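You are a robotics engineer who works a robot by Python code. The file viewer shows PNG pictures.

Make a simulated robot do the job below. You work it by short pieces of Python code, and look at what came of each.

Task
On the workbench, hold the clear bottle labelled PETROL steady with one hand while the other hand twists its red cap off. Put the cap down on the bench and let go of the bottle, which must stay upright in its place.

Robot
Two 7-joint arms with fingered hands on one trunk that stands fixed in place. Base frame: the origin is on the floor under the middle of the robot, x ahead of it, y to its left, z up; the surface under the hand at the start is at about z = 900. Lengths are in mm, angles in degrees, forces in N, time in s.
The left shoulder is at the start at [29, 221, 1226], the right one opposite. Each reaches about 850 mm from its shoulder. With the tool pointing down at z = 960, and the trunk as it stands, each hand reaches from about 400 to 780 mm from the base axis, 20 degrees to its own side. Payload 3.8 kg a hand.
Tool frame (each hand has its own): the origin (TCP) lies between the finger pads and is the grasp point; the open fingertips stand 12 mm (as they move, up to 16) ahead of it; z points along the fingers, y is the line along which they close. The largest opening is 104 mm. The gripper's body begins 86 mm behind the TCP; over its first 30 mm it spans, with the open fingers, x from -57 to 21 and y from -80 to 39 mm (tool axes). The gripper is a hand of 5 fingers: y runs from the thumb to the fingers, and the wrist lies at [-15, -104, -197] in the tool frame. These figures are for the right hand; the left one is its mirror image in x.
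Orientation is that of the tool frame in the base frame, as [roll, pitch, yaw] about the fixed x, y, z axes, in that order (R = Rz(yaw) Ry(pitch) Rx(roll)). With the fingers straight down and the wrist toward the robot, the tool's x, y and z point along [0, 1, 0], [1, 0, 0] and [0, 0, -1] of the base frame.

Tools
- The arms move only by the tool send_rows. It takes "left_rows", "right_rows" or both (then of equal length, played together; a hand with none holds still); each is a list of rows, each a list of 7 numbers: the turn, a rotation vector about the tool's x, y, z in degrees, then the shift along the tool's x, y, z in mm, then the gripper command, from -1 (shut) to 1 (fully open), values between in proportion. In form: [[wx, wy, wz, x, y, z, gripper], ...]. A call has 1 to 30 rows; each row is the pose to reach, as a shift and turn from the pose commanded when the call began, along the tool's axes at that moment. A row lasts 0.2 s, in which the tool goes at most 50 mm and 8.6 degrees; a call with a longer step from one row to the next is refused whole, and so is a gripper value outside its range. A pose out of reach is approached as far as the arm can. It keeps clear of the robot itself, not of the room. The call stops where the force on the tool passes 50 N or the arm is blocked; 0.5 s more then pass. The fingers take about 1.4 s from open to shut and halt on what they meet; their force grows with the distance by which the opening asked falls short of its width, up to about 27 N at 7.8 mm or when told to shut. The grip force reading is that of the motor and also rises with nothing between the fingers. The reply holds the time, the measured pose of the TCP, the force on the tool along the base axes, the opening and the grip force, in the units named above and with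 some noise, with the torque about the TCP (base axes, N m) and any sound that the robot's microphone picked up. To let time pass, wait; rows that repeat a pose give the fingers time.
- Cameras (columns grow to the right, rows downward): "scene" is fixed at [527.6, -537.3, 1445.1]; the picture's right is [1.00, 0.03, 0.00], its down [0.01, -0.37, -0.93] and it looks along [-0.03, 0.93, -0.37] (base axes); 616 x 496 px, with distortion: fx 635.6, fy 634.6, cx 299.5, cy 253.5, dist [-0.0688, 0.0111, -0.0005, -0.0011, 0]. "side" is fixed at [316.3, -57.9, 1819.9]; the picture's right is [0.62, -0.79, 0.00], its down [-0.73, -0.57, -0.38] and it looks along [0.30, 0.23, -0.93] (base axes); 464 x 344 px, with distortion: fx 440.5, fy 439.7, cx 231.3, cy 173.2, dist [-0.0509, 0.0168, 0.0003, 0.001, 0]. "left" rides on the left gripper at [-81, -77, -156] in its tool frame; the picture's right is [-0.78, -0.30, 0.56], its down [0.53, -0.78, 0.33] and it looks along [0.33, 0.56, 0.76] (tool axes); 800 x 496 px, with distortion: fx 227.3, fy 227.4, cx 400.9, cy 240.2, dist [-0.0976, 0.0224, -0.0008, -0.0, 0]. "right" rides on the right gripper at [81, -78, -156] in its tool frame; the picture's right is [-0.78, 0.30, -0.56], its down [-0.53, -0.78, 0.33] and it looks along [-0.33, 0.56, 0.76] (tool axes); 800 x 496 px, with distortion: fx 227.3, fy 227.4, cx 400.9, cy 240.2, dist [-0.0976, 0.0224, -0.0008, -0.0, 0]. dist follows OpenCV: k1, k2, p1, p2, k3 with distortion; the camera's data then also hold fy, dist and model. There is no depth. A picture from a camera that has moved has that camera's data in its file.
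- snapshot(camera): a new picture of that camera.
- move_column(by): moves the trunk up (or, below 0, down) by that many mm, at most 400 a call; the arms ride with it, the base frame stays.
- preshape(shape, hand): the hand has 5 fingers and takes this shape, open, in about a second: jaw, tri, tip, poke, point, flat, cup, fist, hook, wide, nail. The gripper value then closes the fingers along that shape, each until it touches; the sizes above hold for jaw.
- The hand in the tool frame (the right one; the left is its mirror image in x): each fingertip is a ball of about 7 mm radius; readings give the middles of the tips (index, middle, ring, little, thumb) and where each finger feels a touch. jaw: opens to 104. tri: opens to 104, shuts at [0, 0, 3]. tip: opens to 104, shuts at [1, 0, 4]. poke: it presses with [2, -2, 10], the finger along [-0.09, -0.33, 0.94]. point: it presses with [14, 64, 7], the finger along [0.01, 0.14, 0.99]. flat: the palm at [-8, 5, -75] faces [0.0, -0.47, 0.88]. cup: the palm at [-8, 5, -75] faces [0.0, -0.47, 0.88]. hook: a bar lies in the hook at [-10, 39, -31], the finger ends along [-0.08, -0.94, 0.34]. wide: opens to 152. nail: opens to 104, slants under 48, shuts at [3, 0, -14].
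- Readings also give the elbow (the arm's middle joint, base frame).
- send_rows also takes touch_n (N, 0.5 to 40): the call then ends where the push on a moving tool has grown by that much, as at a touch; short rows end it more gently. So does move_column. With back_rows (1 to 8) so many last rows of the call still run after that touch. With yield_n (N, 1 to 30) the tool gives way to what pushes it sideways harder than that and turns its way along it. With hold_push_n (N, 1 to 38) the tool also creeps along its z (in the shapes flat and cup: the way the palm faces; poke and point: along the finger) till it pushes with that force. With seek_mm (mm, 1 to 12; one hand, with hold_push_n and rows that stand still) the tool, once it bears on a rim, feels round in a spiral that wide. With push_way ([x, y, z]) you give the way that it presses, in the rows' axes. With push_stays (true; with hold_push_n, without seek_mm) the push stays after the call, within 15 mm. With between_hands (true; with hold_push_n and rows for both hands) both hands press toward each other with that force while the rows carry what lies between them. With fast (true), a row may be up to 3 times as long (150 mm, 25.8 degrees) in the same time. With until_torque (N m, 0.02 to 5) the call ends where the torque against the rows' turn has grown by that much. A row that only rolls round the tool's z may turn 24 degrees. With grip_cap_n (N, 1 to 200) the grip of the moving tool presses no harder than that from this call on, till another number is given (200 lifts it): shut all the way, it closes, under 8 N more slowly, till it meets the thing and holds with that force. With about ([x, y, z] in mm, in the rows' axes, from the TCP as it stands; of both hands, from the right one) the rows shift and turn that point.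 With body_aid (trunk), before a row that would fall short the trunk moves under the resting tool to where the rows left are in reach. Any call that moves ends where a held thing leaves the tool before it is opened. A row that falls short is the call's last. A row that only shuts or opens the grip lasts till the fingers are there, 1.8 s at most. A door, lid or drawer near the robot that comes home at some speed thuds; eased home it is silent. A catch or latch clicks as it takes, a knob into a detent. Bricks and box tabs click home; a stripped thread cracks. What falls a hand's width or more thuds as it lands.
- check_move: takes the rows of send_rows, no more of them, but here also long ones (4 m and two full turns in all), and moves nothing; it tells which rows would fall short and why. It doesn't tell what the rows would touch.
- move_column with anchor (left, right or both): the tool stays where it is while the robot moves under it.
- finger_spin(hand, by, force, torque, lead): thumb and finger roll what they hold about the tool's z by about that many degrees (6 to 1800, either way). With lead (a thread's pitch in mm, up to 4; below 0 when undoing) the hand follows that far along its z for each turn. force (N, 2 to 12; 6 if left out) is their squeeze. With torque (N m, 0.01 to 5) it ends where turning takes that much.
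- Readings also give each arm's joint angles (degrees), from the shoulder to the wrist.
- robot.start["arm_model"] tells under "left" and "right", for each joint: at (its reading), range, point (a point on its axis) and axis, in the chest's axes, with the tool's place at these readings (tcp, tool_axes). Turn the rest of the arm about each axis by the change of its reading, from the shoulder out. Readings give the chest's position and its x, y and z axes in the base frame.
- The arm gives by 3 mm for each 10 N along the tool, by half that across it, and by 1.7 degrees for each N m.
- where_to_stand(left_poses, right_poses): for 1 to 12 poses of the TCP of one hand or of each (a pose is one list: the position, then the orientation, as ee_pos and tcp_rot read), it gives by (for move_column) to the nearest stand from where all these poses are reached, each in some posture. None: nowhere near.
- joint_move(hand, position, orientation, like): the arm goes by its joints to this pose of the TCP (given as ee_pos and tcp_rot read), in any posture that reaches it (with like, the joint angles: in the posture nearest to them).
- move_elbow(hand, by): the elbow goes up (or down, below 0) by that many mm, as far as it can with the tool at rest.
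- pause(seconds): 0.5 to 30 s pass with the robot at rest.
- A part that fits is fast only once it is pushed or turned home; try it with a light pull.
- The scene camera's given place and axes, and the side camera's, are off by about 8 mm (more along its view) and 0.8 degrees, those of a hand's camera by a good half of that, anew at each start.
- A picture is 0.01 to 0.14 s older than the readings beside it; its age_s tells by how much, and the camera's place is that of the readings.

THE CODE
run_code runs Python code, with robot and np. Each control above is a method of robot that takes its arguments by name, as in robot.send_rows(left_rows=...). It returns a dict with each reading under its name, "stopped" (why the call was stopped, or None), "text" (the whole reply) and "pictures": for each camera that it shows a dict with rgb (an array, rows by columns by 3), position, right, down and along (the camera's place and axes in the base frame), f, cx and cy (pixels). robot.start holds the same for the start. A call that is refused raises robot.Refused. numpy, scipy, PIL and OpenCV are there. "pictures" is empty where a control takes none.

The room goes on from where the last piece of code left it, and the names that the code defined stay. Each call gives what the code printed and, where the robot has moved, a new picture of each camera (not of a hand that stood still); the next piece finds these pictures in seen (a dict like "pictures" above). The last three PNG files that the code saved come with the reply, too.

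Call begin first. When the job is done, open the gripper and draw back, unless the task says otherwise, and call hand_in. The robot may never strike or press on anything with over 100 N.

Request:
begin()

```text
The code runs in /workdir/runs/start0.
time: 0.0
left_ee_pos: [533.5, 296.5, 1265.9]
left_tcp_rot: [180.0, 0.0, 90.0]
left_wrist_force: [0.6, -0.5, -0.3]
left_ft_torque: [-0.04, 0.01, 0.01]
left_opening: 103.5
left_grasp_force: 0.1
left_shape: jaw
left_fingertips: [[-5.9, 57.5, 3.3], [11.2, 58.8, 3.9], [27.7, 60.0, 0.6], [43.0, 57.3, -18.8], [0.9, -58.6, 2.3]]
left_joint angles: [90.0, 51.5, -42.8, 91.9, 65.8, -102.9, 27.4]
left_elbow: [228.6, 435.5, 1231.7]
right_ee_pos: [472.4, -118.4, 1276.1]
right_tcp_rot: [-180.0, 0.0, 90.1]
right_wrist_force: [0.1, 0.9, 0.3]
right_ft_torque: [0.05, -0.03, 0.0]
right_opening: 103.4
right_grasp_force: 0.1
right_shape: jaw
right_fingertips: [[6.8, 58.1, 3.2], [-10.8, 59.7, 3.8], [-28.4, 57.8, -0.3], [-42.6, 56.9, -18.9], [-0.1, -58.9, 1.9]]
right_joint angles: [125.1, 44.1, -84.2, 104.3, -93.5, 92.8, -120.0]
right_elbow: [221.7, -403.8, 1349.9]
trunk travel left (down, up): [-300.0, 156.0]
chest position: [-10.7, -0.2, 1227.8]
chest axes: [[0.9978, 0.0, -0.0661], [0.0, 1.0, 0.0], [0.0661, 0.0, 0.9978]]
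at 0 s; pictures: scene, right, left, side
```

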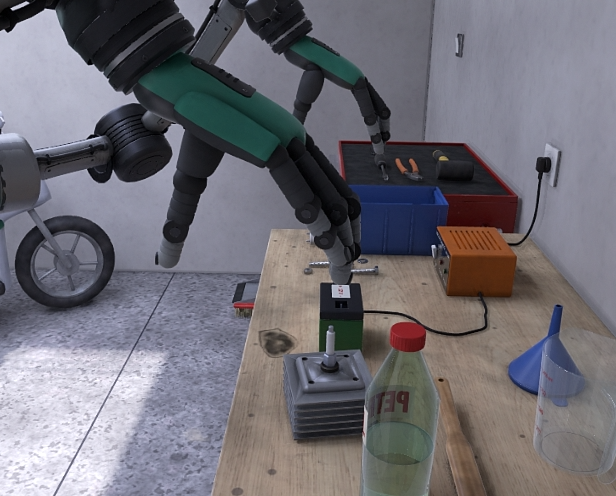

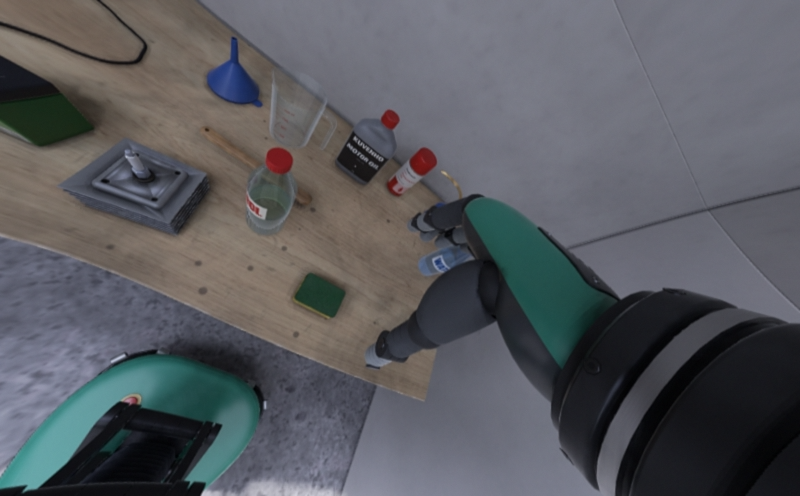

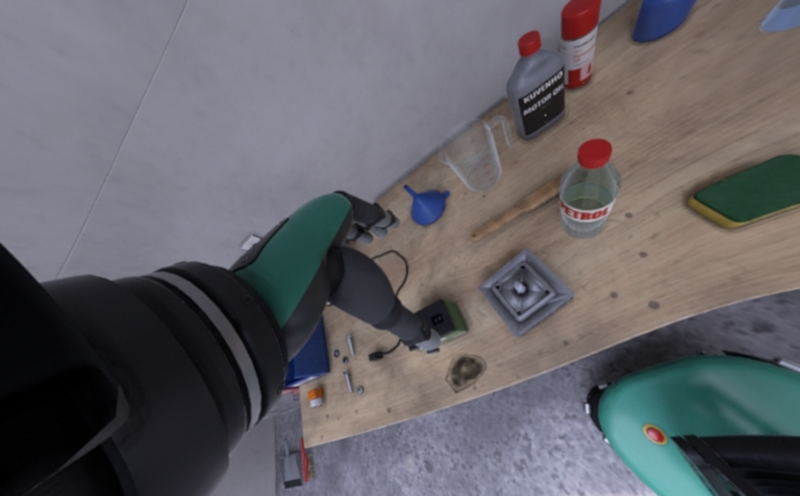

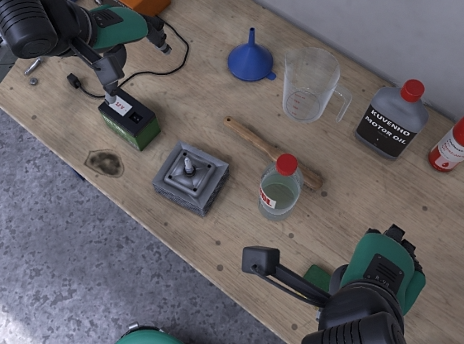

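```python
import numpy as np, cv2
from PIL import Image
S=robot.start
print(S.keys())
for k,p in S['pictures'].items():
    print(k,{a:(b if a!='rgb' else b.shape) for a,b in p.items()})
print(S['arm_model'])
def crop(p,x0,y0,x1,y1,s,name):
    im=Image.fromarray(p['rgb'][y0:y1,x0:x1]).resize(((x1-x0)*s,(y1-y0)*s),Image.BICUBIC); im.save(name)
P=S['pictures']
crop(P['scene'],320,300,500,496,5,'a.png')
crop(P['side'],220,120,340,240,8,'b.png')
crop(P['left'],530,120,650,250,8,'c.png')
```

```text
dict_keys(['stopped', 'text', 'time', 'left_ee_pos', 'left_tcp_rot', 'left_wrist_force', 'left_ft_torque', 'left_opening', 'left_grasp_force', 'left_shape', 'left_fingertips', 'left_joint angles', 'left_elbow', 'right_ee_pos', 'right_tcp_rot', 'right_wrist_force', 'right_ft_torque', 'right_opening', 'right_grasp_force', 'right_shape', 'right_fingertips', 'right_joint angles', 'right_elbow', 'trunk travel left (down, up)', 'chest position', 'chest axes', 'pictures', 'arm_model'])
scene {'position': array([ 527.6, -537.3, 1445.1]), 'right': array([0.9994, 0.0333, 0.    ]), 'down': array([ 0.0123, -0.3679, -0.9298]), 'along': array([-0.0309,  0.9293, -0.3681]), 'f': 635.6, 'cx': 299.5, 'cy': 253.5, 'fy': 634.6, 'dist': array([-0.0688,  0.0111, -0.0005, -0.0011,  0.    ]), 'model': 'radial', 'age_s': 0.096, 'rgb': (496, 616, 3)}
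right {'position': array([ 394.9,  -38.6, 1430.3]), 'right': array([ 0.2948, -0.777 ,  0.5562]), 'down': array([-0.7769, -0.5338, -0.3338]), 'along': array([ 0.5563, -0.3337, -0.761 ]), 'f': 227.3, 'cx': 400.9, 'cy': 240.2, 'fy': 227.4, 'dist': array([-0.0976,  0.0224, -0.0008, -0.    ,  0.    ]), 'model': 'radial', 'age_s': 0.024, 'rgb': (496, 800, 3)}
left {'position': array([ 457. ,  214.7, 1422.3]), 'right': array([-0.2964, -0.7763, -0.5563]), 'down': array([-0.7773,  0.5346, -0.3318]), 'along': array([ 0.555 ,  0.3341, -0.7618]), 'f': 227.3, 'cx': 400.9, 'cy': 240.2, 'fy': 227.4, 'dist': array([-0.0976,  0.0224, -0.0008, -0.    ,  0.    ]), 'model': 'radial', 'age_s': 0.027, 'rgb': (496, 800, 3)}
side {'position': array([ 316.3,  -57.9, 1819.9]), 'right': array([ 0.6191, -0.7853,  0.    ]), 'down': array([-0.7272, -0.5733, -0.3775]), 'along': array([ 0.2964,  0.2337, -0.926 ]), 'f': 440.5, 'cx': 231.3, 'cy': 173.2, 'fy': 439.7, 'dist': array([-0.0509,  0.0168,  0.0003,  0.001 ,  0.    ]), 'model': 'radial', 'age_s': 0.067, 'rgb': (344, 464, 3)}
{'left': {'at': [90.04, 51.46, -42.78, 91.89, 65.83, -102.88, 27.43], 'range': [[-66.0, 170.0], [-23.0, 147.0], [-147.0, 147.0], [2.0, 144.0], [-164.0, 164.0], [-115.0, 115.0], [-172.0, 172.0]], 'point': [[39.7, 152.0, 0.3], [39.7, 221.1, 0.3], [94.3, 289.6, 0.3], [237.3, 437.0, 22.2], [309.8, 412.6, 99.9], [423.4, 312.5, 263.6], [459.4, 312.5, 222.0]], 'axis': [[0.0, -1.0, 0.0], [-0.0009, 0.0, 1.0], [-0.623, -0.7822, -0.0006], [0.5747, -0.4573, -0.6787], [-0.5097, 0.4488, -0.734], [-0.3487, -0.8877, -0.3006], [-0.6531, 0.0001, 0.7573]], 'slides': [False, False, False, False, False, False, False], 'tcp': [540.6, 297.4, 73.7], 'tool_axes': [[-0.0002, 1.0, -0.0004], [0.9978, 0.0002, 0.0658], [0.0658, -0.0003, -0.9978]]}, 'right':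 {'at': [125.12, 44.06, -84.22, 104.35, -93.49, 92.78, -119.96], 'range': [[-66.0, 170.0], [-23.0, 147.0], [-147.0, 147.0], [2.0, 144.0], [-164.0, 164.0], [-115.0, 115.0], [-172.0, 172.0]], 'point': [[39.7, -152.1, 0.2], [39.7, -221.1, 0.2], [91.2, -282.1, 36.5], [226.4, -403.1, 135.2], [283.3, -327.0, 188.7], [360.5, -134.0, 269.7], [396.4, -134.0, 228.0]], 'axis': [[0.0, -1.0, 0.0], [0.5755, 0.0, -0.8178], [0.5877, -0.6954, 0.4135], [-0.6298, -0.0724, 0.7734], [0.3463, 0.865, 0.363], [-0.6557, 0.5, -0.5658], [0.6534, 0.0001, -0.757]], 'slides': [False, False, False, False, False, False, False], 'tcp': [477.8, -119.0, 79.8], 'tool_axes': [[0.0004, 1.0, 0.0006], [0.9978, -0.0005, 0.0662], [0.0662, 0.0005, -0.9978]]}}
at 0 s; pictures: a.png, b.png, c.png
```

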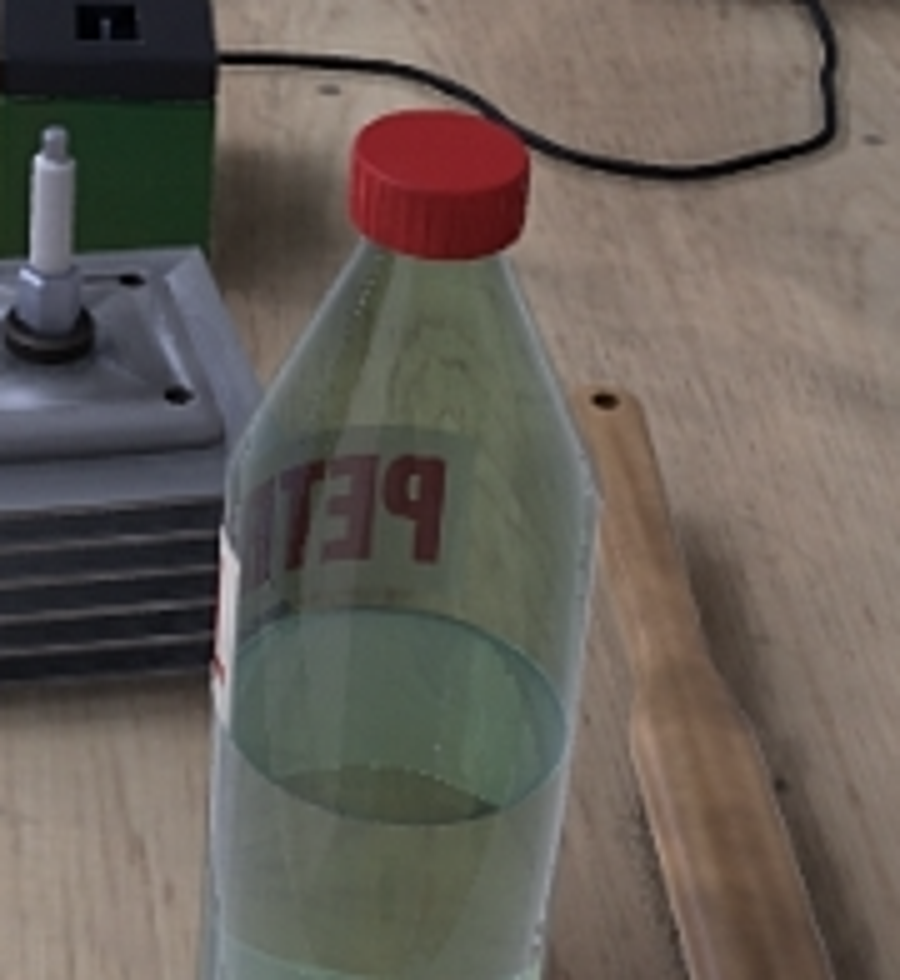

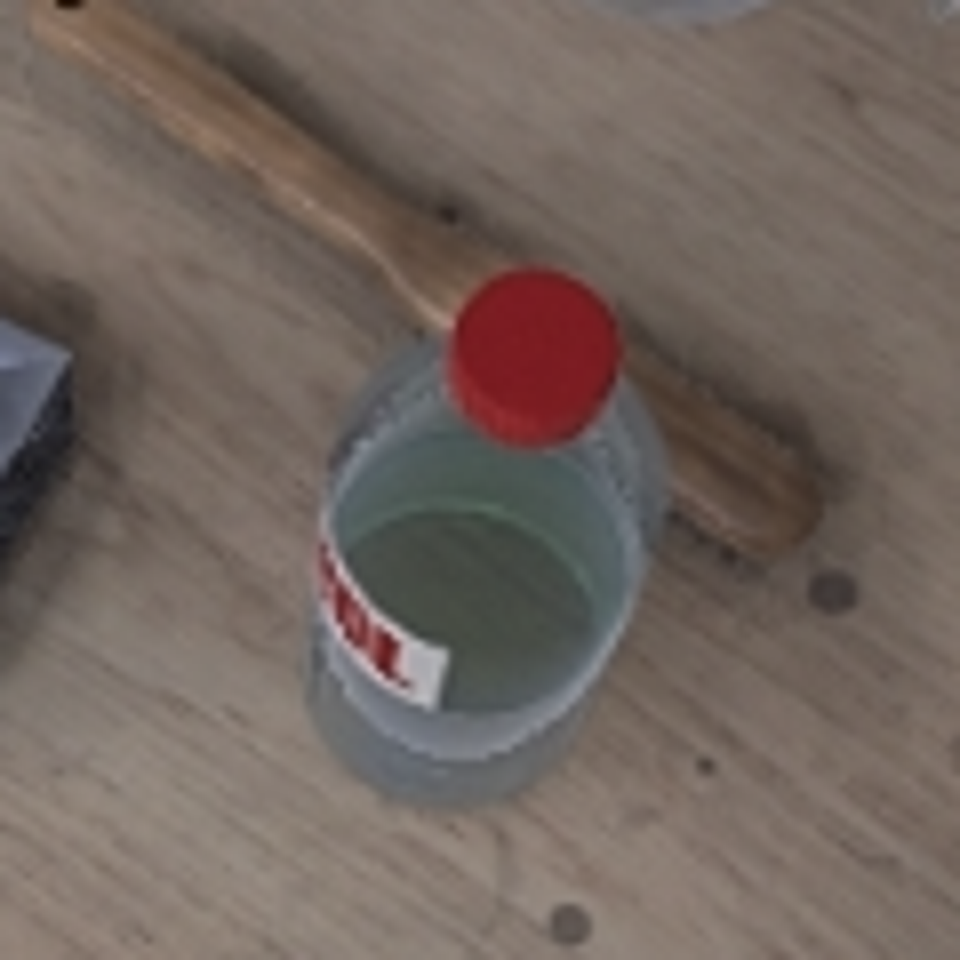

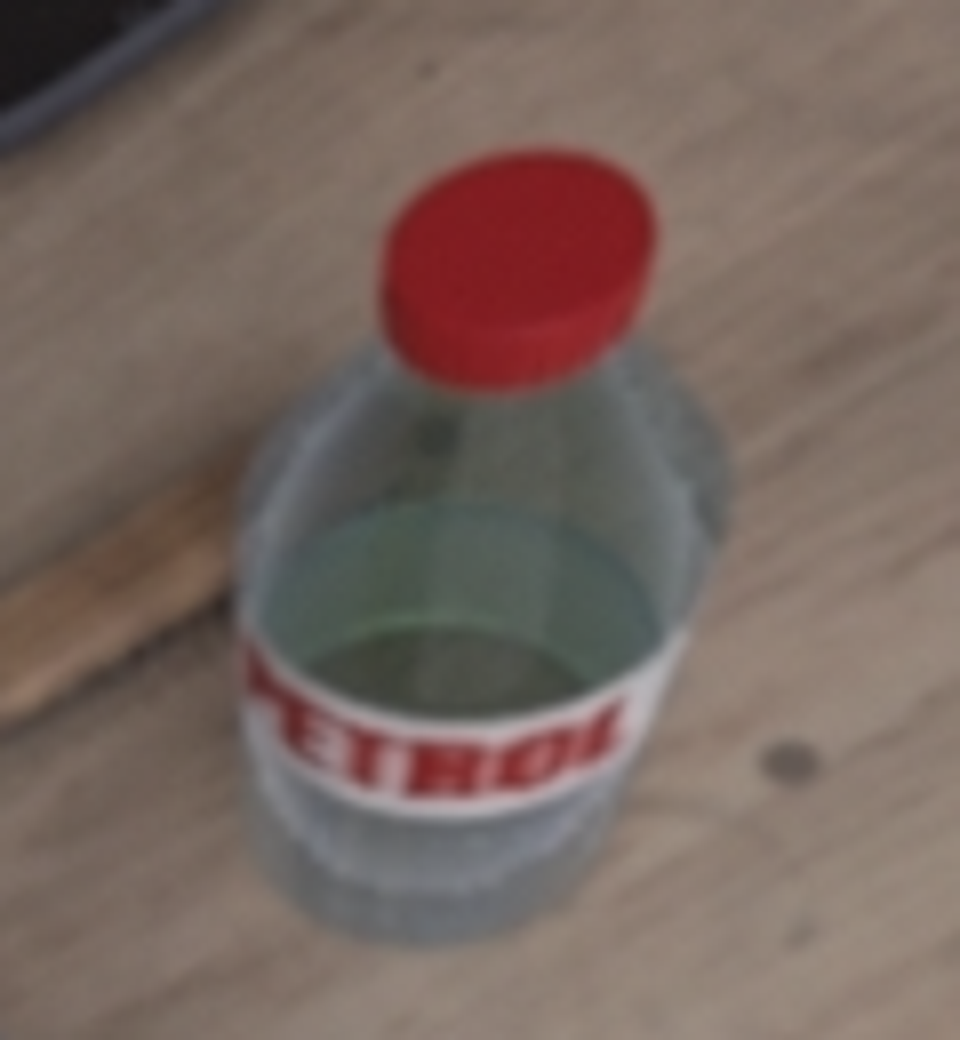

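```python
from scipy.spatial.transform import Rotation as Rot
def KD(p):
    return np.array([[p['f'],0,p['cx']],[0,p.get('fy',p['f']),p['cy']],[0,0,1.]]), np.array(p['dist'],float)
def ray(p,u,v):
    K,D=KD(p)
    n=cv2.undistortPointsIter(np.array([[[u,v]]],float),K,D,None,None,(cv2.TERM_CRITERIA_COUNT|cv2.TERM_CRITERIA_EPS,100,1e-10))[0,0]
    d=n[0]*p['right']+n[1]*p['down']+p['along']
    return np.array(p['position'],float), d/np.linalg.norm(d)
def proj(p,X):
    K,D=KD(p)
    X=np.atleast_2d(np.array(X,float))-p['position']
    c=np.stack([X@p['right'],X@p['down'],X@p['along']],1)
    return cv2.projectPoints(c,np.zeros(3),np.zeros(3),K,D)[0][:,0]
def tri(obs):
    A=np.zeros((3,3));b=np.zeros(3);rs=[]
    for p,u,v in obs:
        o,d=ray(p,u,v);M=np.eye(3)-np.outer(d,d);A+=M;b+=M@o;rs.append((o,M))
    X=np.linalg.solve(A,b)
    return X,[round(float(np.linalg.norm(M@(X-o))),1) for o,M in rs]
def onz(p,u,v,z):
    o,d=ray(p,u,v);return o+d*(z-o[2])/d[2]
crop(P['right'],220,130,340,250,8,'a.png')
obs=[(P['scene'],320+441/5-.5,300+152/5-.5),(P['side'],220+537/8-.5,120+343/8-.5),(P['left'],530+521/8-.5,120+240/8-.5),(P['right'],279.5,156.5)]
print(tri(obs))
for i in range(4):
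    print(i,tri([o for j,o in enumerate(obs) if j!=i]))
# knots on bench
print(tri([(P['side'],220+831/8-.5,120+592/8-.5),(P['left'],530+430/8-.5,120+435/8-.5)]))
print(tri([(P['side'],220+568/8-.5,120+923/8-.5),(P['left'],530+790/8-.5,120+763/8-.5)]))
print('brush hole',tri([(P['side'],228,119.6),(P['left'],475,236),(P['right'],206,129.5),(P['scene'],320+604/5-.5,300+400/5-.5)]))
print('plug',tri([(P['side'],187,158),(P['right'],127,153),(P['scene'],320+55/5-.5,300+130/5-.5)]))
```

```text
(array([ 617.9070348 ,   56.12446948, 1125.2865551 ]), [3.8, 4.2, 1.9, 3.1])
0 (array([ 613.83591483,   56.34335393, 1130.28805445]), [3.0, 2.0, 1.3])
1 (array([ 619.3546445 ,   56.51381373, 1125.53642524]), [2.5, 2.4, 3.1])
2 (array([ 618.78309535,   57.76716966, 1123.05901082]), [3.4, 4.5, 2.2])
3 (array([ 618.16363449,   54.72175894, 1124.80711174]), [3.5, 4.2, 1.0])
(array([703.88479562, -15.58904364, 897.22563855]), [3.6, 3.6])
(array([581.63665253, -13.35728395, 896.96314801]), [3.6, 3.6])
brush hole (array([700.87635125, 253.29446968, 939.61271604]), [3.8, 3.6, 6.8, 4.9])
plug (array([ 540.24508874,  231.0683891 , 1034.66773052]), [2.8, 4.0, 4.2])
at 0 s; pictures: a.png
```

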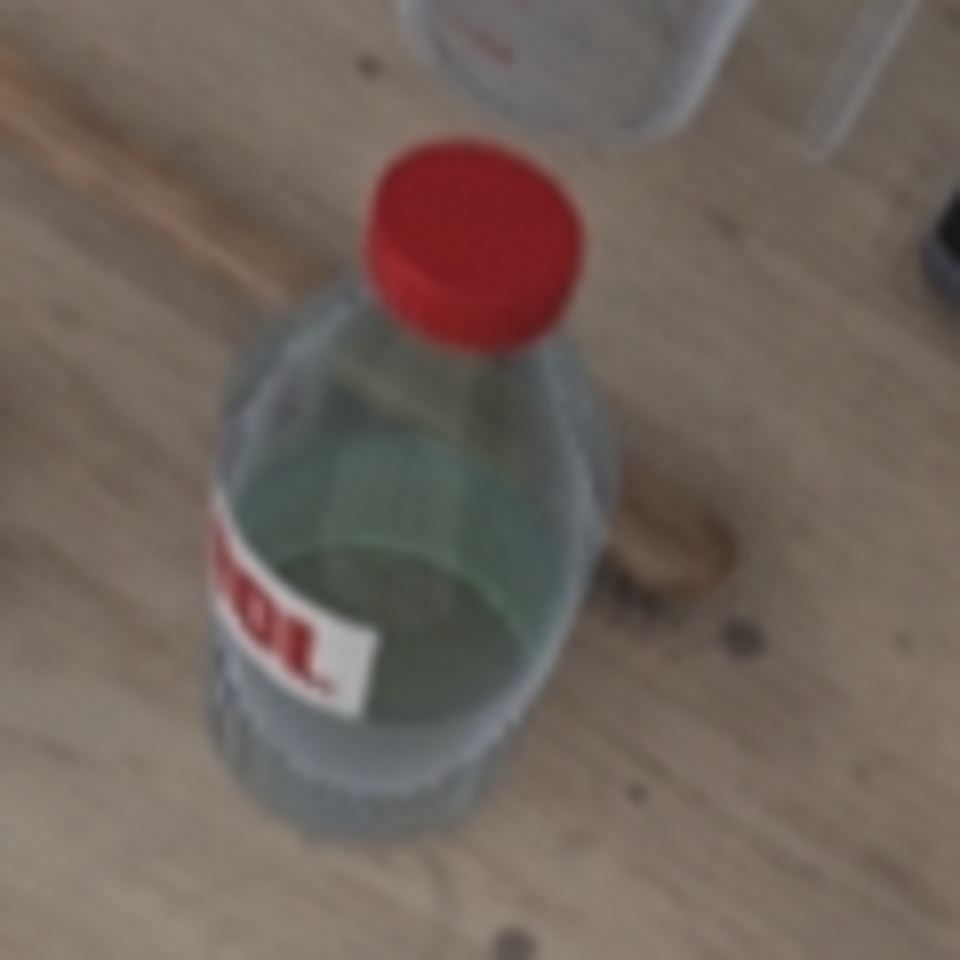

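```python
def overlay(p,curves,box,s,name,pts=()):
    x0,y0,x1,y1=box
    im=np.array(Image.fromarray(p['rgb'][y0:y1,x0:x1]).resize(((x1-x0)*s,(y1-y0)*s),Image.BICUBIC))
    for c in curves:
        uv=(proj(p,c)-[x0,y0]+.5)*s
        cv2.polylines(im,[np.round(uv).astype(np.int32)],False,(0,255,0),1,cv2.LINE_AA)
    for q in pts:
        uv=(proj(p,q)[0]-[x0,y0]+.5)*s
        cv2.circle(im,tuple(int(round(a)) for a in uv),4,(255,255,0),1,cv2.LINE_AA)
    Image.fromarray(im).save(name)
def circ(x,y,z,r):
    t=np.linspace(0,2*np.pi,60);return np.stack([x+r*np.cos(t),y+r*np.sin(t),z+0*t],1)
def bottle(x,y,zt): return [circ(x,y,zt,18.5),circ(x,y,zt-17,18.5),circ(x,y,zt-75,40),circ(x,y,zt-140,40),circ(x,y,900,40)]
c=onz(P['scene'],320+441/5-.5,300+152/5-.5,1126);print(c)
overlay(P['scene'],bottle(*c),(320,300,500,496),5,'a.png')
c=onz(P['right'],279,157,1126);print(c)
overlay(P['right'],bottle(*c),(220,130,340,250),8,'b.png')
c=onz(P['left'],530+521/8-.5,120+240/8-.5,1126);print(c)
overlay(P['left'],bottle(*c),(530,120,650,250),8,'c.png')
for n,(u,v) in dict(sponge1=(309,273),sponge2=(346,290),sponge3=(331,320),sponge4=(293,299),brushend=(309,199),edge1=(425,401),edge2=(200,312),blue=(422,268)).items():
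    print(n,onz(P['right'],u,v,915 if 'edge' not in n else 900).round())
def Rside(a,pitch=0):
    a=np.radians(a);z=np.array([np.cos(a),np.sin(a),0]);x=np.array([0,0,1.]);y=np.cross(z,x)
    return np.stack([x,y,z],1)@Rot.from_euler('y',-pitch,degrees=True).as_matrix()
def eul(R): return Rot.from_matrix(R).as_euler('xyz',degrees=True)
def Rdown(yaw): return Rot.from_euler('xyz',[180,0,yaw],degrees=True).as_matrix()
for a in (40,55,70,85):
    print(a,robot.where_to_stand(right_poses=[[618,56,1010,*eul(Rside(a))]])['text'])
for yw in (-30,0,30,60,90,120,150):
    print(yw,robot.where_to_stand(left_poses=[[618,56,1118,180,0,yw]])['text'])
```

```text
[ 621.48722139   54.16382836 1126.        ]
[ 616.34142062   59.05977278 1126.        ]
[ 618.33432447   54.35124962 1126.        ]
sponge1 [554. -84. 915.]
sponge2 [ 561. -178.  915.]
sponge3 [ 485. -176.  915.]
sponge4 [489. -83. 915.]
brushend [716.   9. 915.]
edge1 [ 401. -496.  900.]
edge2 [398.  47. 900.]
blue [ 730. -362.  915.]
solution.py:74: UserWarning: Gimbal lock detected. Setting third angle to zero since it is not possible to uniquely determine all angles.
40 by: -100.0
55 by: 0.0
70 by: 0.0
85 by: -100.0
-30 by: None
0 by: None
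30 by: 0.0
60 by: 0.0
90 by: 0.0
120 by: 0.0
150 by: 0.0
at 0 s; pictures: scene, side, a.png, b.png, c.png
```

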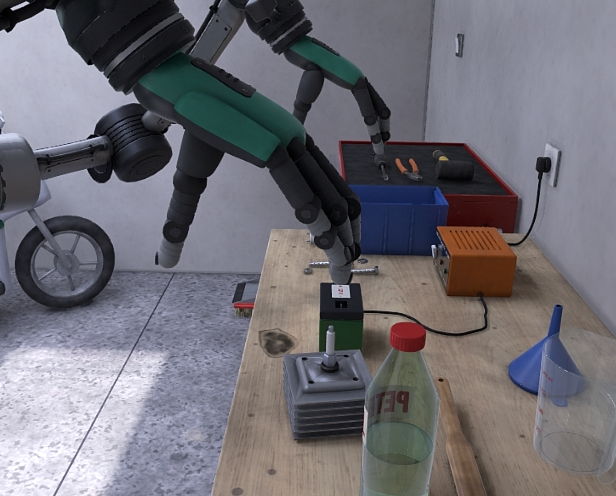

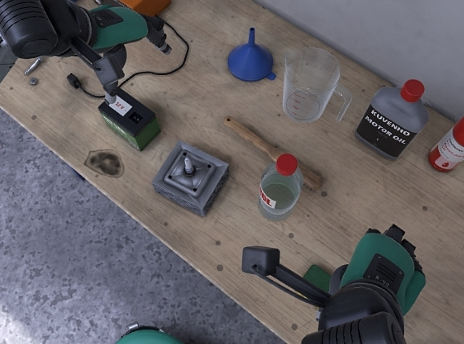

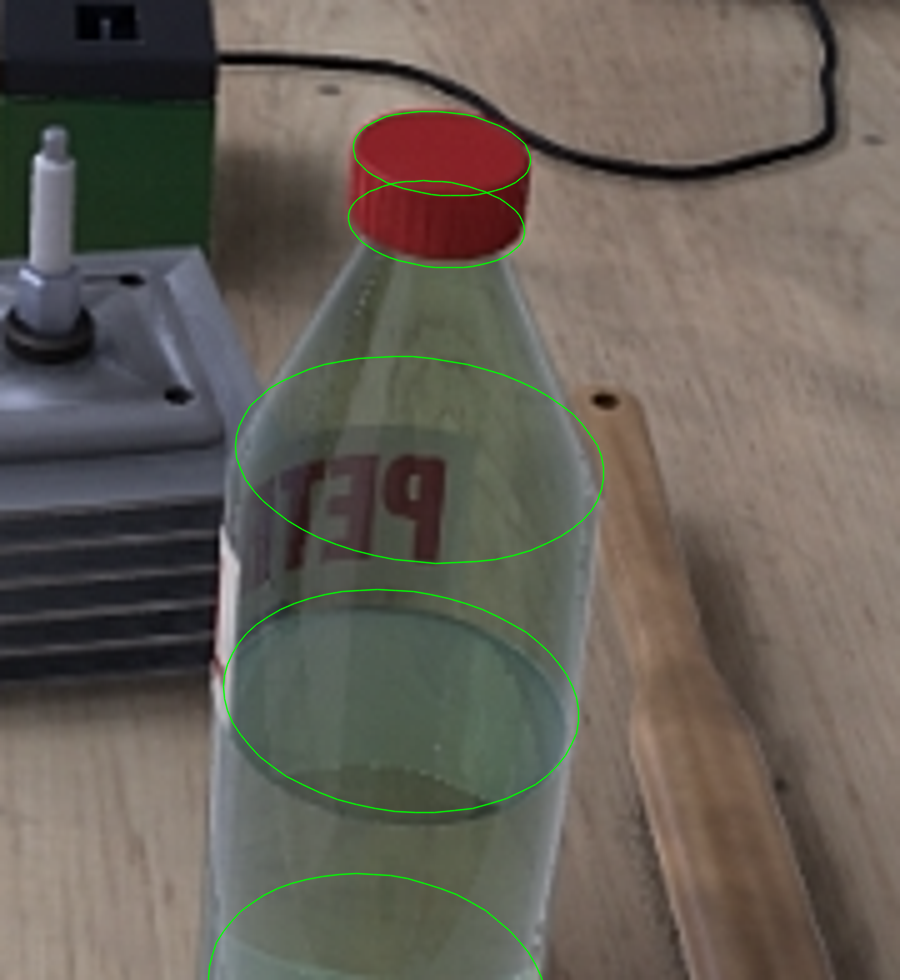

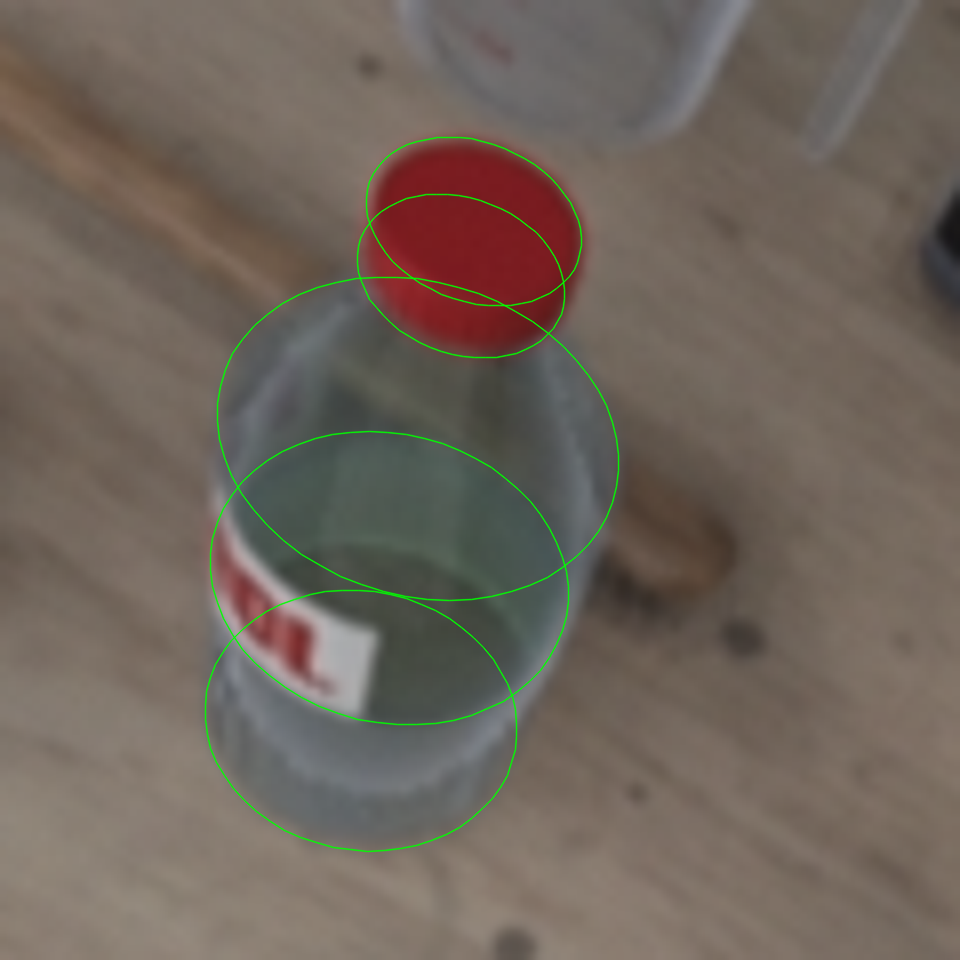

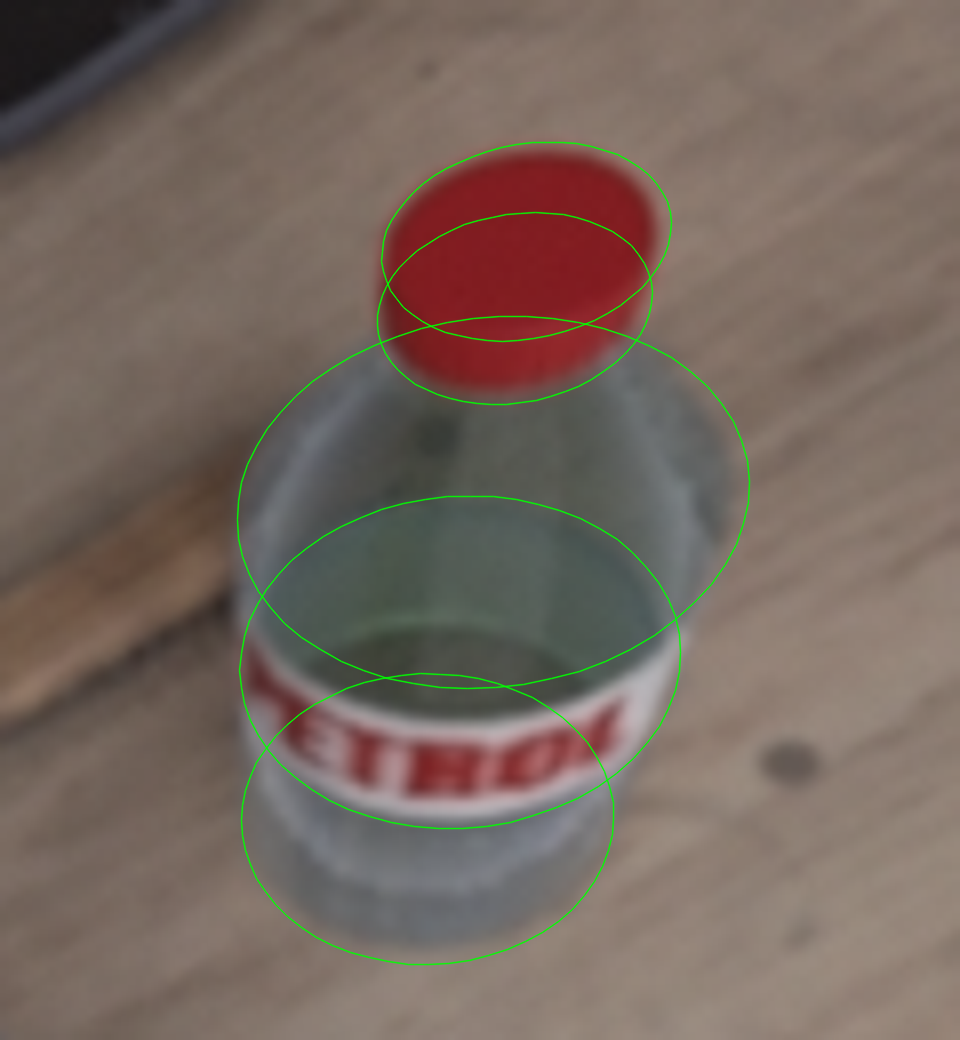

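```python
from scipy.optimize import least_squares
AM=S['arm_model']
last=S
def fk(h,q,st=None):
    st=st or last
    m=AM[h];R=np.eye(3);t=np.zeros(3);pts=[]
    for i in range(7):
        p=np.array(m['point'][i]);a=np.array(m['axis'][i]);a=a/np.linalg.norm(a)
        pts.append(R@p+t)
        Ri=Rot.from_rotvec(a*np.radians(q[i]-m['at'][i])).as_matrix()
        t=t+R@(p-Ri@p);R=R@Ri
    tcp=R@np.array(m['tcp'])+t;Rt=R@np.array(m['tool_axes']).T
    C=np.array(st['chest axes']).T;c=np.array(st['chest position'])
    return C@tcp+c,C@Rt,np.array(pts)@C.T+c
print(fk('right',S['right_joint angles']))
def iks(h,pos,R,n=40,q0=None,st=None):
    rg=np.array(AM[h]['range']);out=[];rng=np.random.default_rng(0)
    def res(q):
        p,Rq,_=fk(h,q,st)
        return np.r_[p-pos,np.degrees(Rot.from_matrix(Rq@R.T).as_rotvec())*3,0.3*((q-rg.mean(1))/(rg[:,1]-rg[:,0])*2)**3]
    for i in range(n):
        qi=rng.uniform(rg[:,0]+5,rg[:,1]-5) if q0 is None else np.clip(q0,rg[:,0]+1,rg[:,1]-1)
        s=least_squares(res,qi,bounds=(rg[:,0],rg[:,1]),max_nfev=60)
        if np.linalg.norm(s.fun[:6])<2 and not any(np.abs(s.x-o).max()<15 for o in out): out.append(s.x)
        if q0 is not None: break
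    return out
np.set_printoptions(precision=1,suppress=True,linewidth=160)
for a in (50,65):
  for q in iks('right',np.array([618,56,1005.]),Rside(a),12):
    print(a,q,fk('right',q)[2][[3,5,6]].round().tolist())
```

```text
(array([ 471.56398333, -119.68484754, 1275.96765378]), array([[ 1.29821634e-03,  9.99979862e-01, -9.30064515e-05],
       [ 9.99998988e-01, -1.35929819e-03,  8.54905424e-04],
       [ 9.26977908e-04, -9.39184651e-05, -9.99980420e-01]]), array([[  28.92588   , -152.3       , 1225.37539   ],
       [  28.92588   , -221.3       , 1225.37539   ],
       [  82.68707053, -282.34397262, 1258.1504555 ],
       [ 224.06680561, -403.46152261, 1347.61169399],
       [ 284.47578797, -327.48616852, 1397.30486896],
       [ 367.09969684, -134.66512288, 1473.21828892],
       [ 400.15583295, -134.67787218, 1429.2306414 ]]))
50 [ 59.4  23.4 -86.5  87.7 140.5  54.3  13.8] [[261.0, -310.0, 1069.0], [411.0, -28.0, 990.0], [465.0, -16.0, 990.0]]
50 [  66.9   23.2  -96.    87.7  -35.7  -58.1 -160.3] [[277.0, -310.0, 1096.0], [411.0, -28.0, 990.0], [465.0, -16.0, 990.0]]
50 [ 20.7   0.5 -33.5  87.7 127.2  24.  -29.5] [[138.0, -208.0, 953.0], [411.0, -28.0, 990.0], [465.0, -16.0, 990.0]]
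50 [ 32.3  13.3 -51.2  87.7 -51.4 -36.3 169.5] [[184.0, -266.0, 980.0], [411.0, -28.0, 990.0], [465.0, -16.0, 990.0]]
65 [ 69.1  28.8 -96.8  86.  132.6  38.7  32.1] [[273.0, -336.0, 1109.0], [440.0, -79.0, 990.0], [489.0, -53.0, 990.0]]
65 [  18.6   -5.5  -18.1   85.9 -141.9   14.9 -127.7] [[130.0, -184.0, 952.0], [440.0, -79.0, 990.0], [489.0, -53.0, 990.0]]
65 [  68.8   28.8  -96.4   85.9  -47.6  -38.5 -148.1] [[272.0, -336.0, 1108.0], [440.0, -79.0, 990.0], [489.0, -53.0, 990.0]]
65 [ 22.7   4.2 -28.3  86.   10.6 -10.7  92. ] [[148.0, -228.0, 957.0], [440.0, -79.0, 990.0], [489.0, -53.0, 990.0]]
at 0 s; pictures: none, as the robot has not moved
```

```python
import warnings; warnings.filterwarnings('ignore')
A=60
RS=Rside(A)
tgt=np.array([530,-170,1170.])
q1=iks('right',tgt,RS,q0=np.array([68.8,28.8,-96.4,85.9,-47.6,-38.5,-148.1]))[0]
print(q1)
q0=np.array(S['right_joint angles'])
for s in np.linspace(0,1,9):
    p,R,pts=fk('right',q0+(q1-q0)*s);print(p,pts[3],pts[5],p+R@[81,-78,-156])
print(eul(RS), np.abs(Rot.from_euler('xyz',eul(RS),degrees=True).as_matrix()-RS).max())
```

```text
[  89.5   81.4  -98.8  128.   -29.4  -26.1 -157.1]
[ 471.6 -119.7 1276. ] [ 224.1 -403.5 1347.6] [ 367.1 -134.7 1473.2] [ 393.7  -38.7 1432. ]
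[ 466.3  -86.8 1237.2] [ 219.5 -421.5 1324.2] [ 384.3 -157.8 1432.8] [ 389.9  -52.6 1410.3]
[ 455.9  -56.9 1214.2] [ 211.3 -438.3 1301.8] [ 395.5 -180.2 1390.8] [ 387.2  -72.8 1393.1]
[ 448.3  -35.1 1206.5] [ 199.6 -453.7 1280.9] [ 400.7 -201.6 1348.1] [ 387.1  -98.8 1377.3]
[ 449.5  -26.1 1209.5] [ 184.6 -467.5 1262. ] [ 399.8 -222.  1305.5] [ 389.1 -129.6 1360. ]
[ 462.4  -34.  1215.5] [ 166.8 -479.7 1245.6] [ 393.  -241.  1264.1] [ 391.8 -163.4 1338.9]
[ 485.1  -61.  1215.4] [ 146.6 -490.2 1232.2] [ 380.5 -258.5 1224.7] [ 393.1 -198.5 1313.3]
[ 510.9 -107.2 1201.6] [ 124.4 -498.9 1222. ] [ 363.  -274.4 1188.1] [ 391.1 -233.2 1283.6]
[ 530. -170. 1170.] [ 100.8 -505.8 1215.4] [ 340.9 -288.6 1155. ] [ 384.4 -266.1 1251. ]
[-120.  -90.    0.] 1.3877787807814457e-16
at 0 s; pictures: none, as the robot has not moved
```

```python
tgt=np.array([530,-150,1170.])
q1=iks('right',tgt,RS,q0=np.array([75,50,-90,125,-35,-26,-150.]))[0];print(q1)
last=robot.joint_move(hand='right',position=tgt.tolist(),orientation=[-120,-90,0],like=q1.tolist())
print(last['text'])
```

```text
[  94.3   78.2 -104.   128.7  -27.1  -30.  -158.6]
time: 3.7
left_ee_pos: [533.4, 296.6, 1265.9]
left_tcp_rot: [180.0, 0.0, 90.0]
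left_wrist_force: [-0.2, 0.3, 0.3]
left_ft_torque: [-0.02, 0.01, 0.02]
left_opening: 103.5
left_grasp_force: 0.0
left_shape: jaw
left_fingertips: [[-5.9, 57.5, 3.3], [11.2, 58.8, 3.9], [27.7, 60.0, 0.6], [43.0, 57.3, -18.8], [0.9, -58.6, 2.3]]
left_joint angles: [89.1, 51.7, -42.6, 92.3, 65.7, -102.4, 27.5]
left_elbow: [224.2, 434.9, 1236.8]
right_ee_pos: [529.9, -149.7, 1169.4]
right_tcp_rot: [111.6, -89.9, 128.7]
right_wrist_force: [-0.1, 0.5, -1.4]
right_ft_torque: [0.03, -0.02, 0.01]
right_opening: 104.0
right_grasp_force: 0.0
right_shape: jaw
right_fingertips: [[6.8, 58.1, 3.2], [-10.8, 59.7, 3.8], [-28.4, 57.8, -0.3], [-42.6, 56.9, -18.9], [-0.1, -58.9, 1.9]]
right_joint angles: [89.9, 78.1, -100.4, 128.1, -28.2, -29.4, -158.6]
right_elbow: [114.7, -499.2, 1221.5]
trunk travel left (down, up): [-300.0, 156.0]
chest position: [-11.9, -0.1, 1233.5]
chest axes: [[0.998, 0.0, -0.0626], [0.0, 1.0, 0.0], [0.0626, 0.0, 0.998]]
at 4 s; pictures: scene, right, side
```

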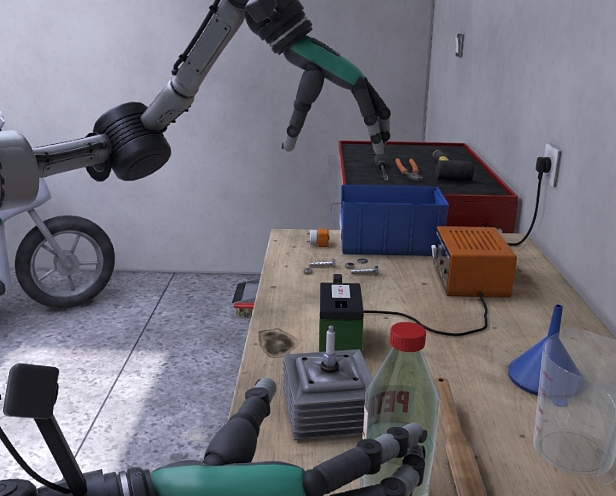

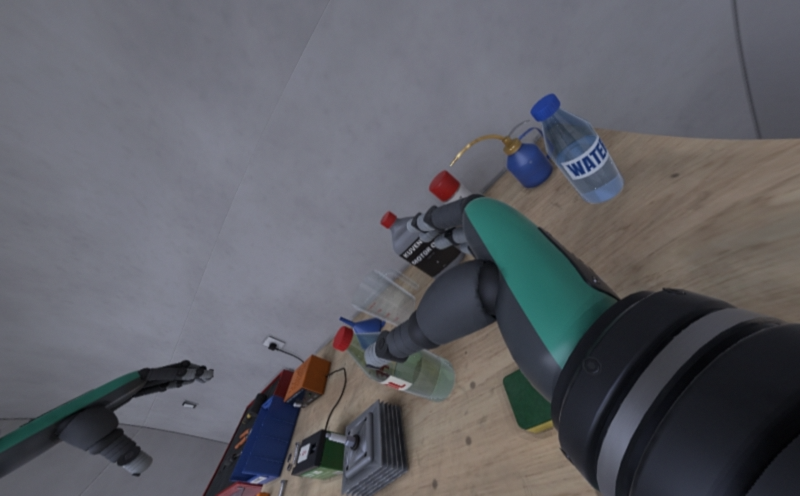

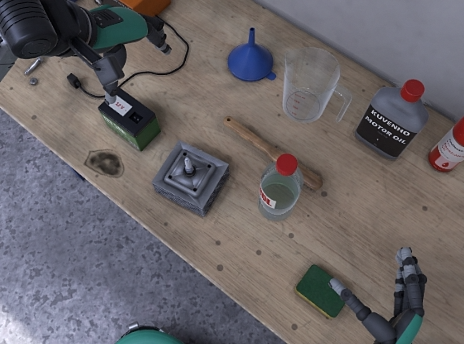

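```python
def pose(h,st=None):
    st=st or last
    return np.array(st[h+'_ee_pos']),Rot.from_euler('xyz',st[h+'_tcp_rot'],degrees=True).as_matrix()
G={'left':1.0,'right':1.0}
def rows_to(h,pos,R=None,g=None,step=25,astep=6,hold=0,n=None):
    p0,R0=pose(h)
    if R is None: R=R0
    d=R0.T@(np.array(pos,float)-p0);w=np.degrees(Rot.from_matrix(R0.T@R).as_rotvec())
    n=n or max(1,int(np.ceil(max(np.linalg.norm(d)/step,np.linalg.norm(w)/astep))))
    g=G[h] if g is None else g
    rows=[[*(w*k/n),*(d*k/n),g] for k in range(1,n+1)]
    return [[float(a) for a in r] for r in rows+[rows[-1]]*hold]
def show(r,hs=('left','right')):
    print('t',r['time'],'stopped',r['stopped'])
    for l in r['text'].split('\n'):
        if l.startswith('time') or l.startswith('chest') or l.startswith('trunk'): continue
        if l.startswith('left') and 'left' not in hs: continue
        if l.startswith('right') and 'right' not in hs: continue
        print('  ',l)
def send(h,rows,quiet=False,**kw):
    global last
    last=robot.send_rows(**{h+'_rows':rows},**kw);G[h]=rows[-1][6]
    if not quiet: show(last,(h,))
    return last
def go(h,pos,R=None,g=None,step=25,astep=6,hold=0,quiet=False,**kw):
    return send(h,rows_to(h,pos,R,g,step,astep,hold),quiet,**kw)
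B=np.array([617.5,56.5,1008.])
views=[P]
views.append(dict(seen))
pre=B-RS[:,2]*115
print(robot.check_move(right_rows=rows_to('right',pre,RS))['text'])
go('right',pre,RS,step=18,hold=2)
```

```text
every row is in reach
right fingertips at the last pose, as now bent (base frame): [[612.0, -70.0, 1015.0], [613.0, -70.0, 998.0], [611.0, -73.0, 981.0], [600.0, -88.0, 966.0], [511.0, -12.0, 1009.0]]
t 6.5 stopped None
   right_ee_pos: [561.1, -44.4, 1008.4]
   right_tcp_rot: [-176.6, -89.9, 56.5]
   right_wrist_force: [0.6, 0.6, 0.2]
   right_mean force: [0.3, 0.08, -0.42]
   right_ft_torque: [0.0, -0.02, 0.04]
   right_opening: 104.0
   right_grasp_force: 0.1
   right_shape: jaw
   right_fingertips: [[6.8, 58.1, 3.2], [-10.8, 59.7, 3.8], [-28.4, 57.8, -0.3], [-42.6, 56.9, -18.9], [-0.1, -58.9, 1.9]]
   right_joint angles: [70.9, 48.0, -104.0, 106.3, -48.9, -48.0, -146.7]
   right_elbow: [225.8, -422.2, 1139.3]
   right joints allow a turn about the tool's z of: [80.0, -130.0]
at 6 s; pictures: scene, right, side
```

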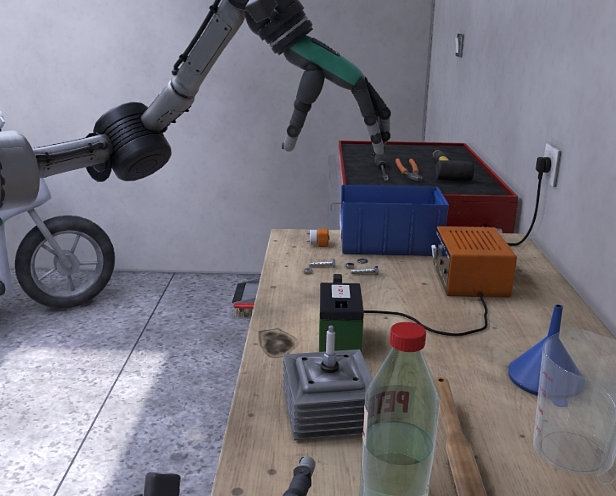

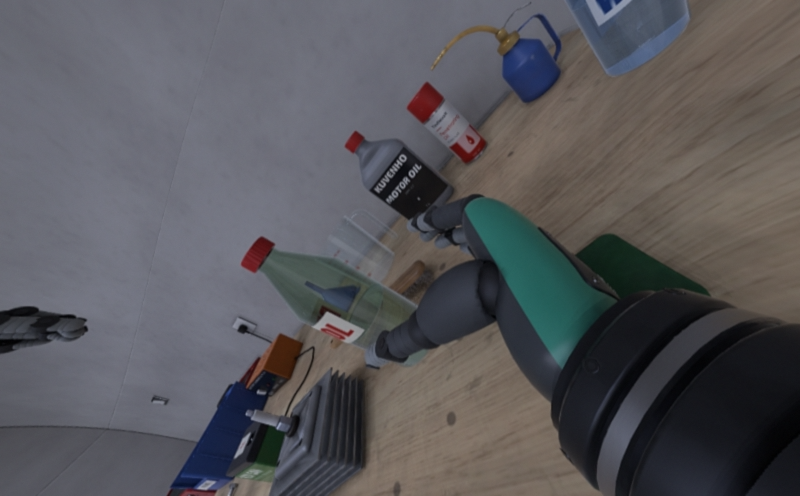

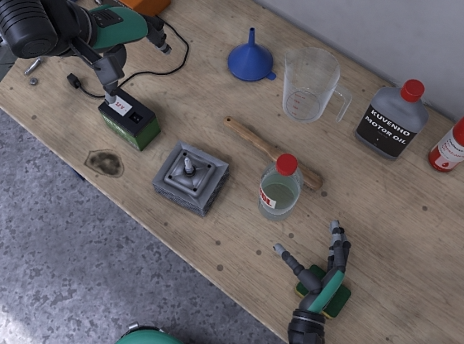

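```python
def tips(h,st=None):
    st=st or last;p,R=pose(h,st);return np.array(st[h+'_fingertips'])@R.T+p
views.append(dict(seen)); states=[S,None,last]
overlay(seen['side'],bottle(618,56,1126),(240,140,360,280),7,'a.png',tips('right'))
overlay(seen['right'],bottle(618,56,1126),(220,180,480,390),4,'b.png',tips('right'))
overlay(seen['scene'],bottle(618,56,1126),(260,300,460,496),5,'c.png',tips('right'))
```

```text
at 6 s; pictures: a.png, b.png, c.png
```

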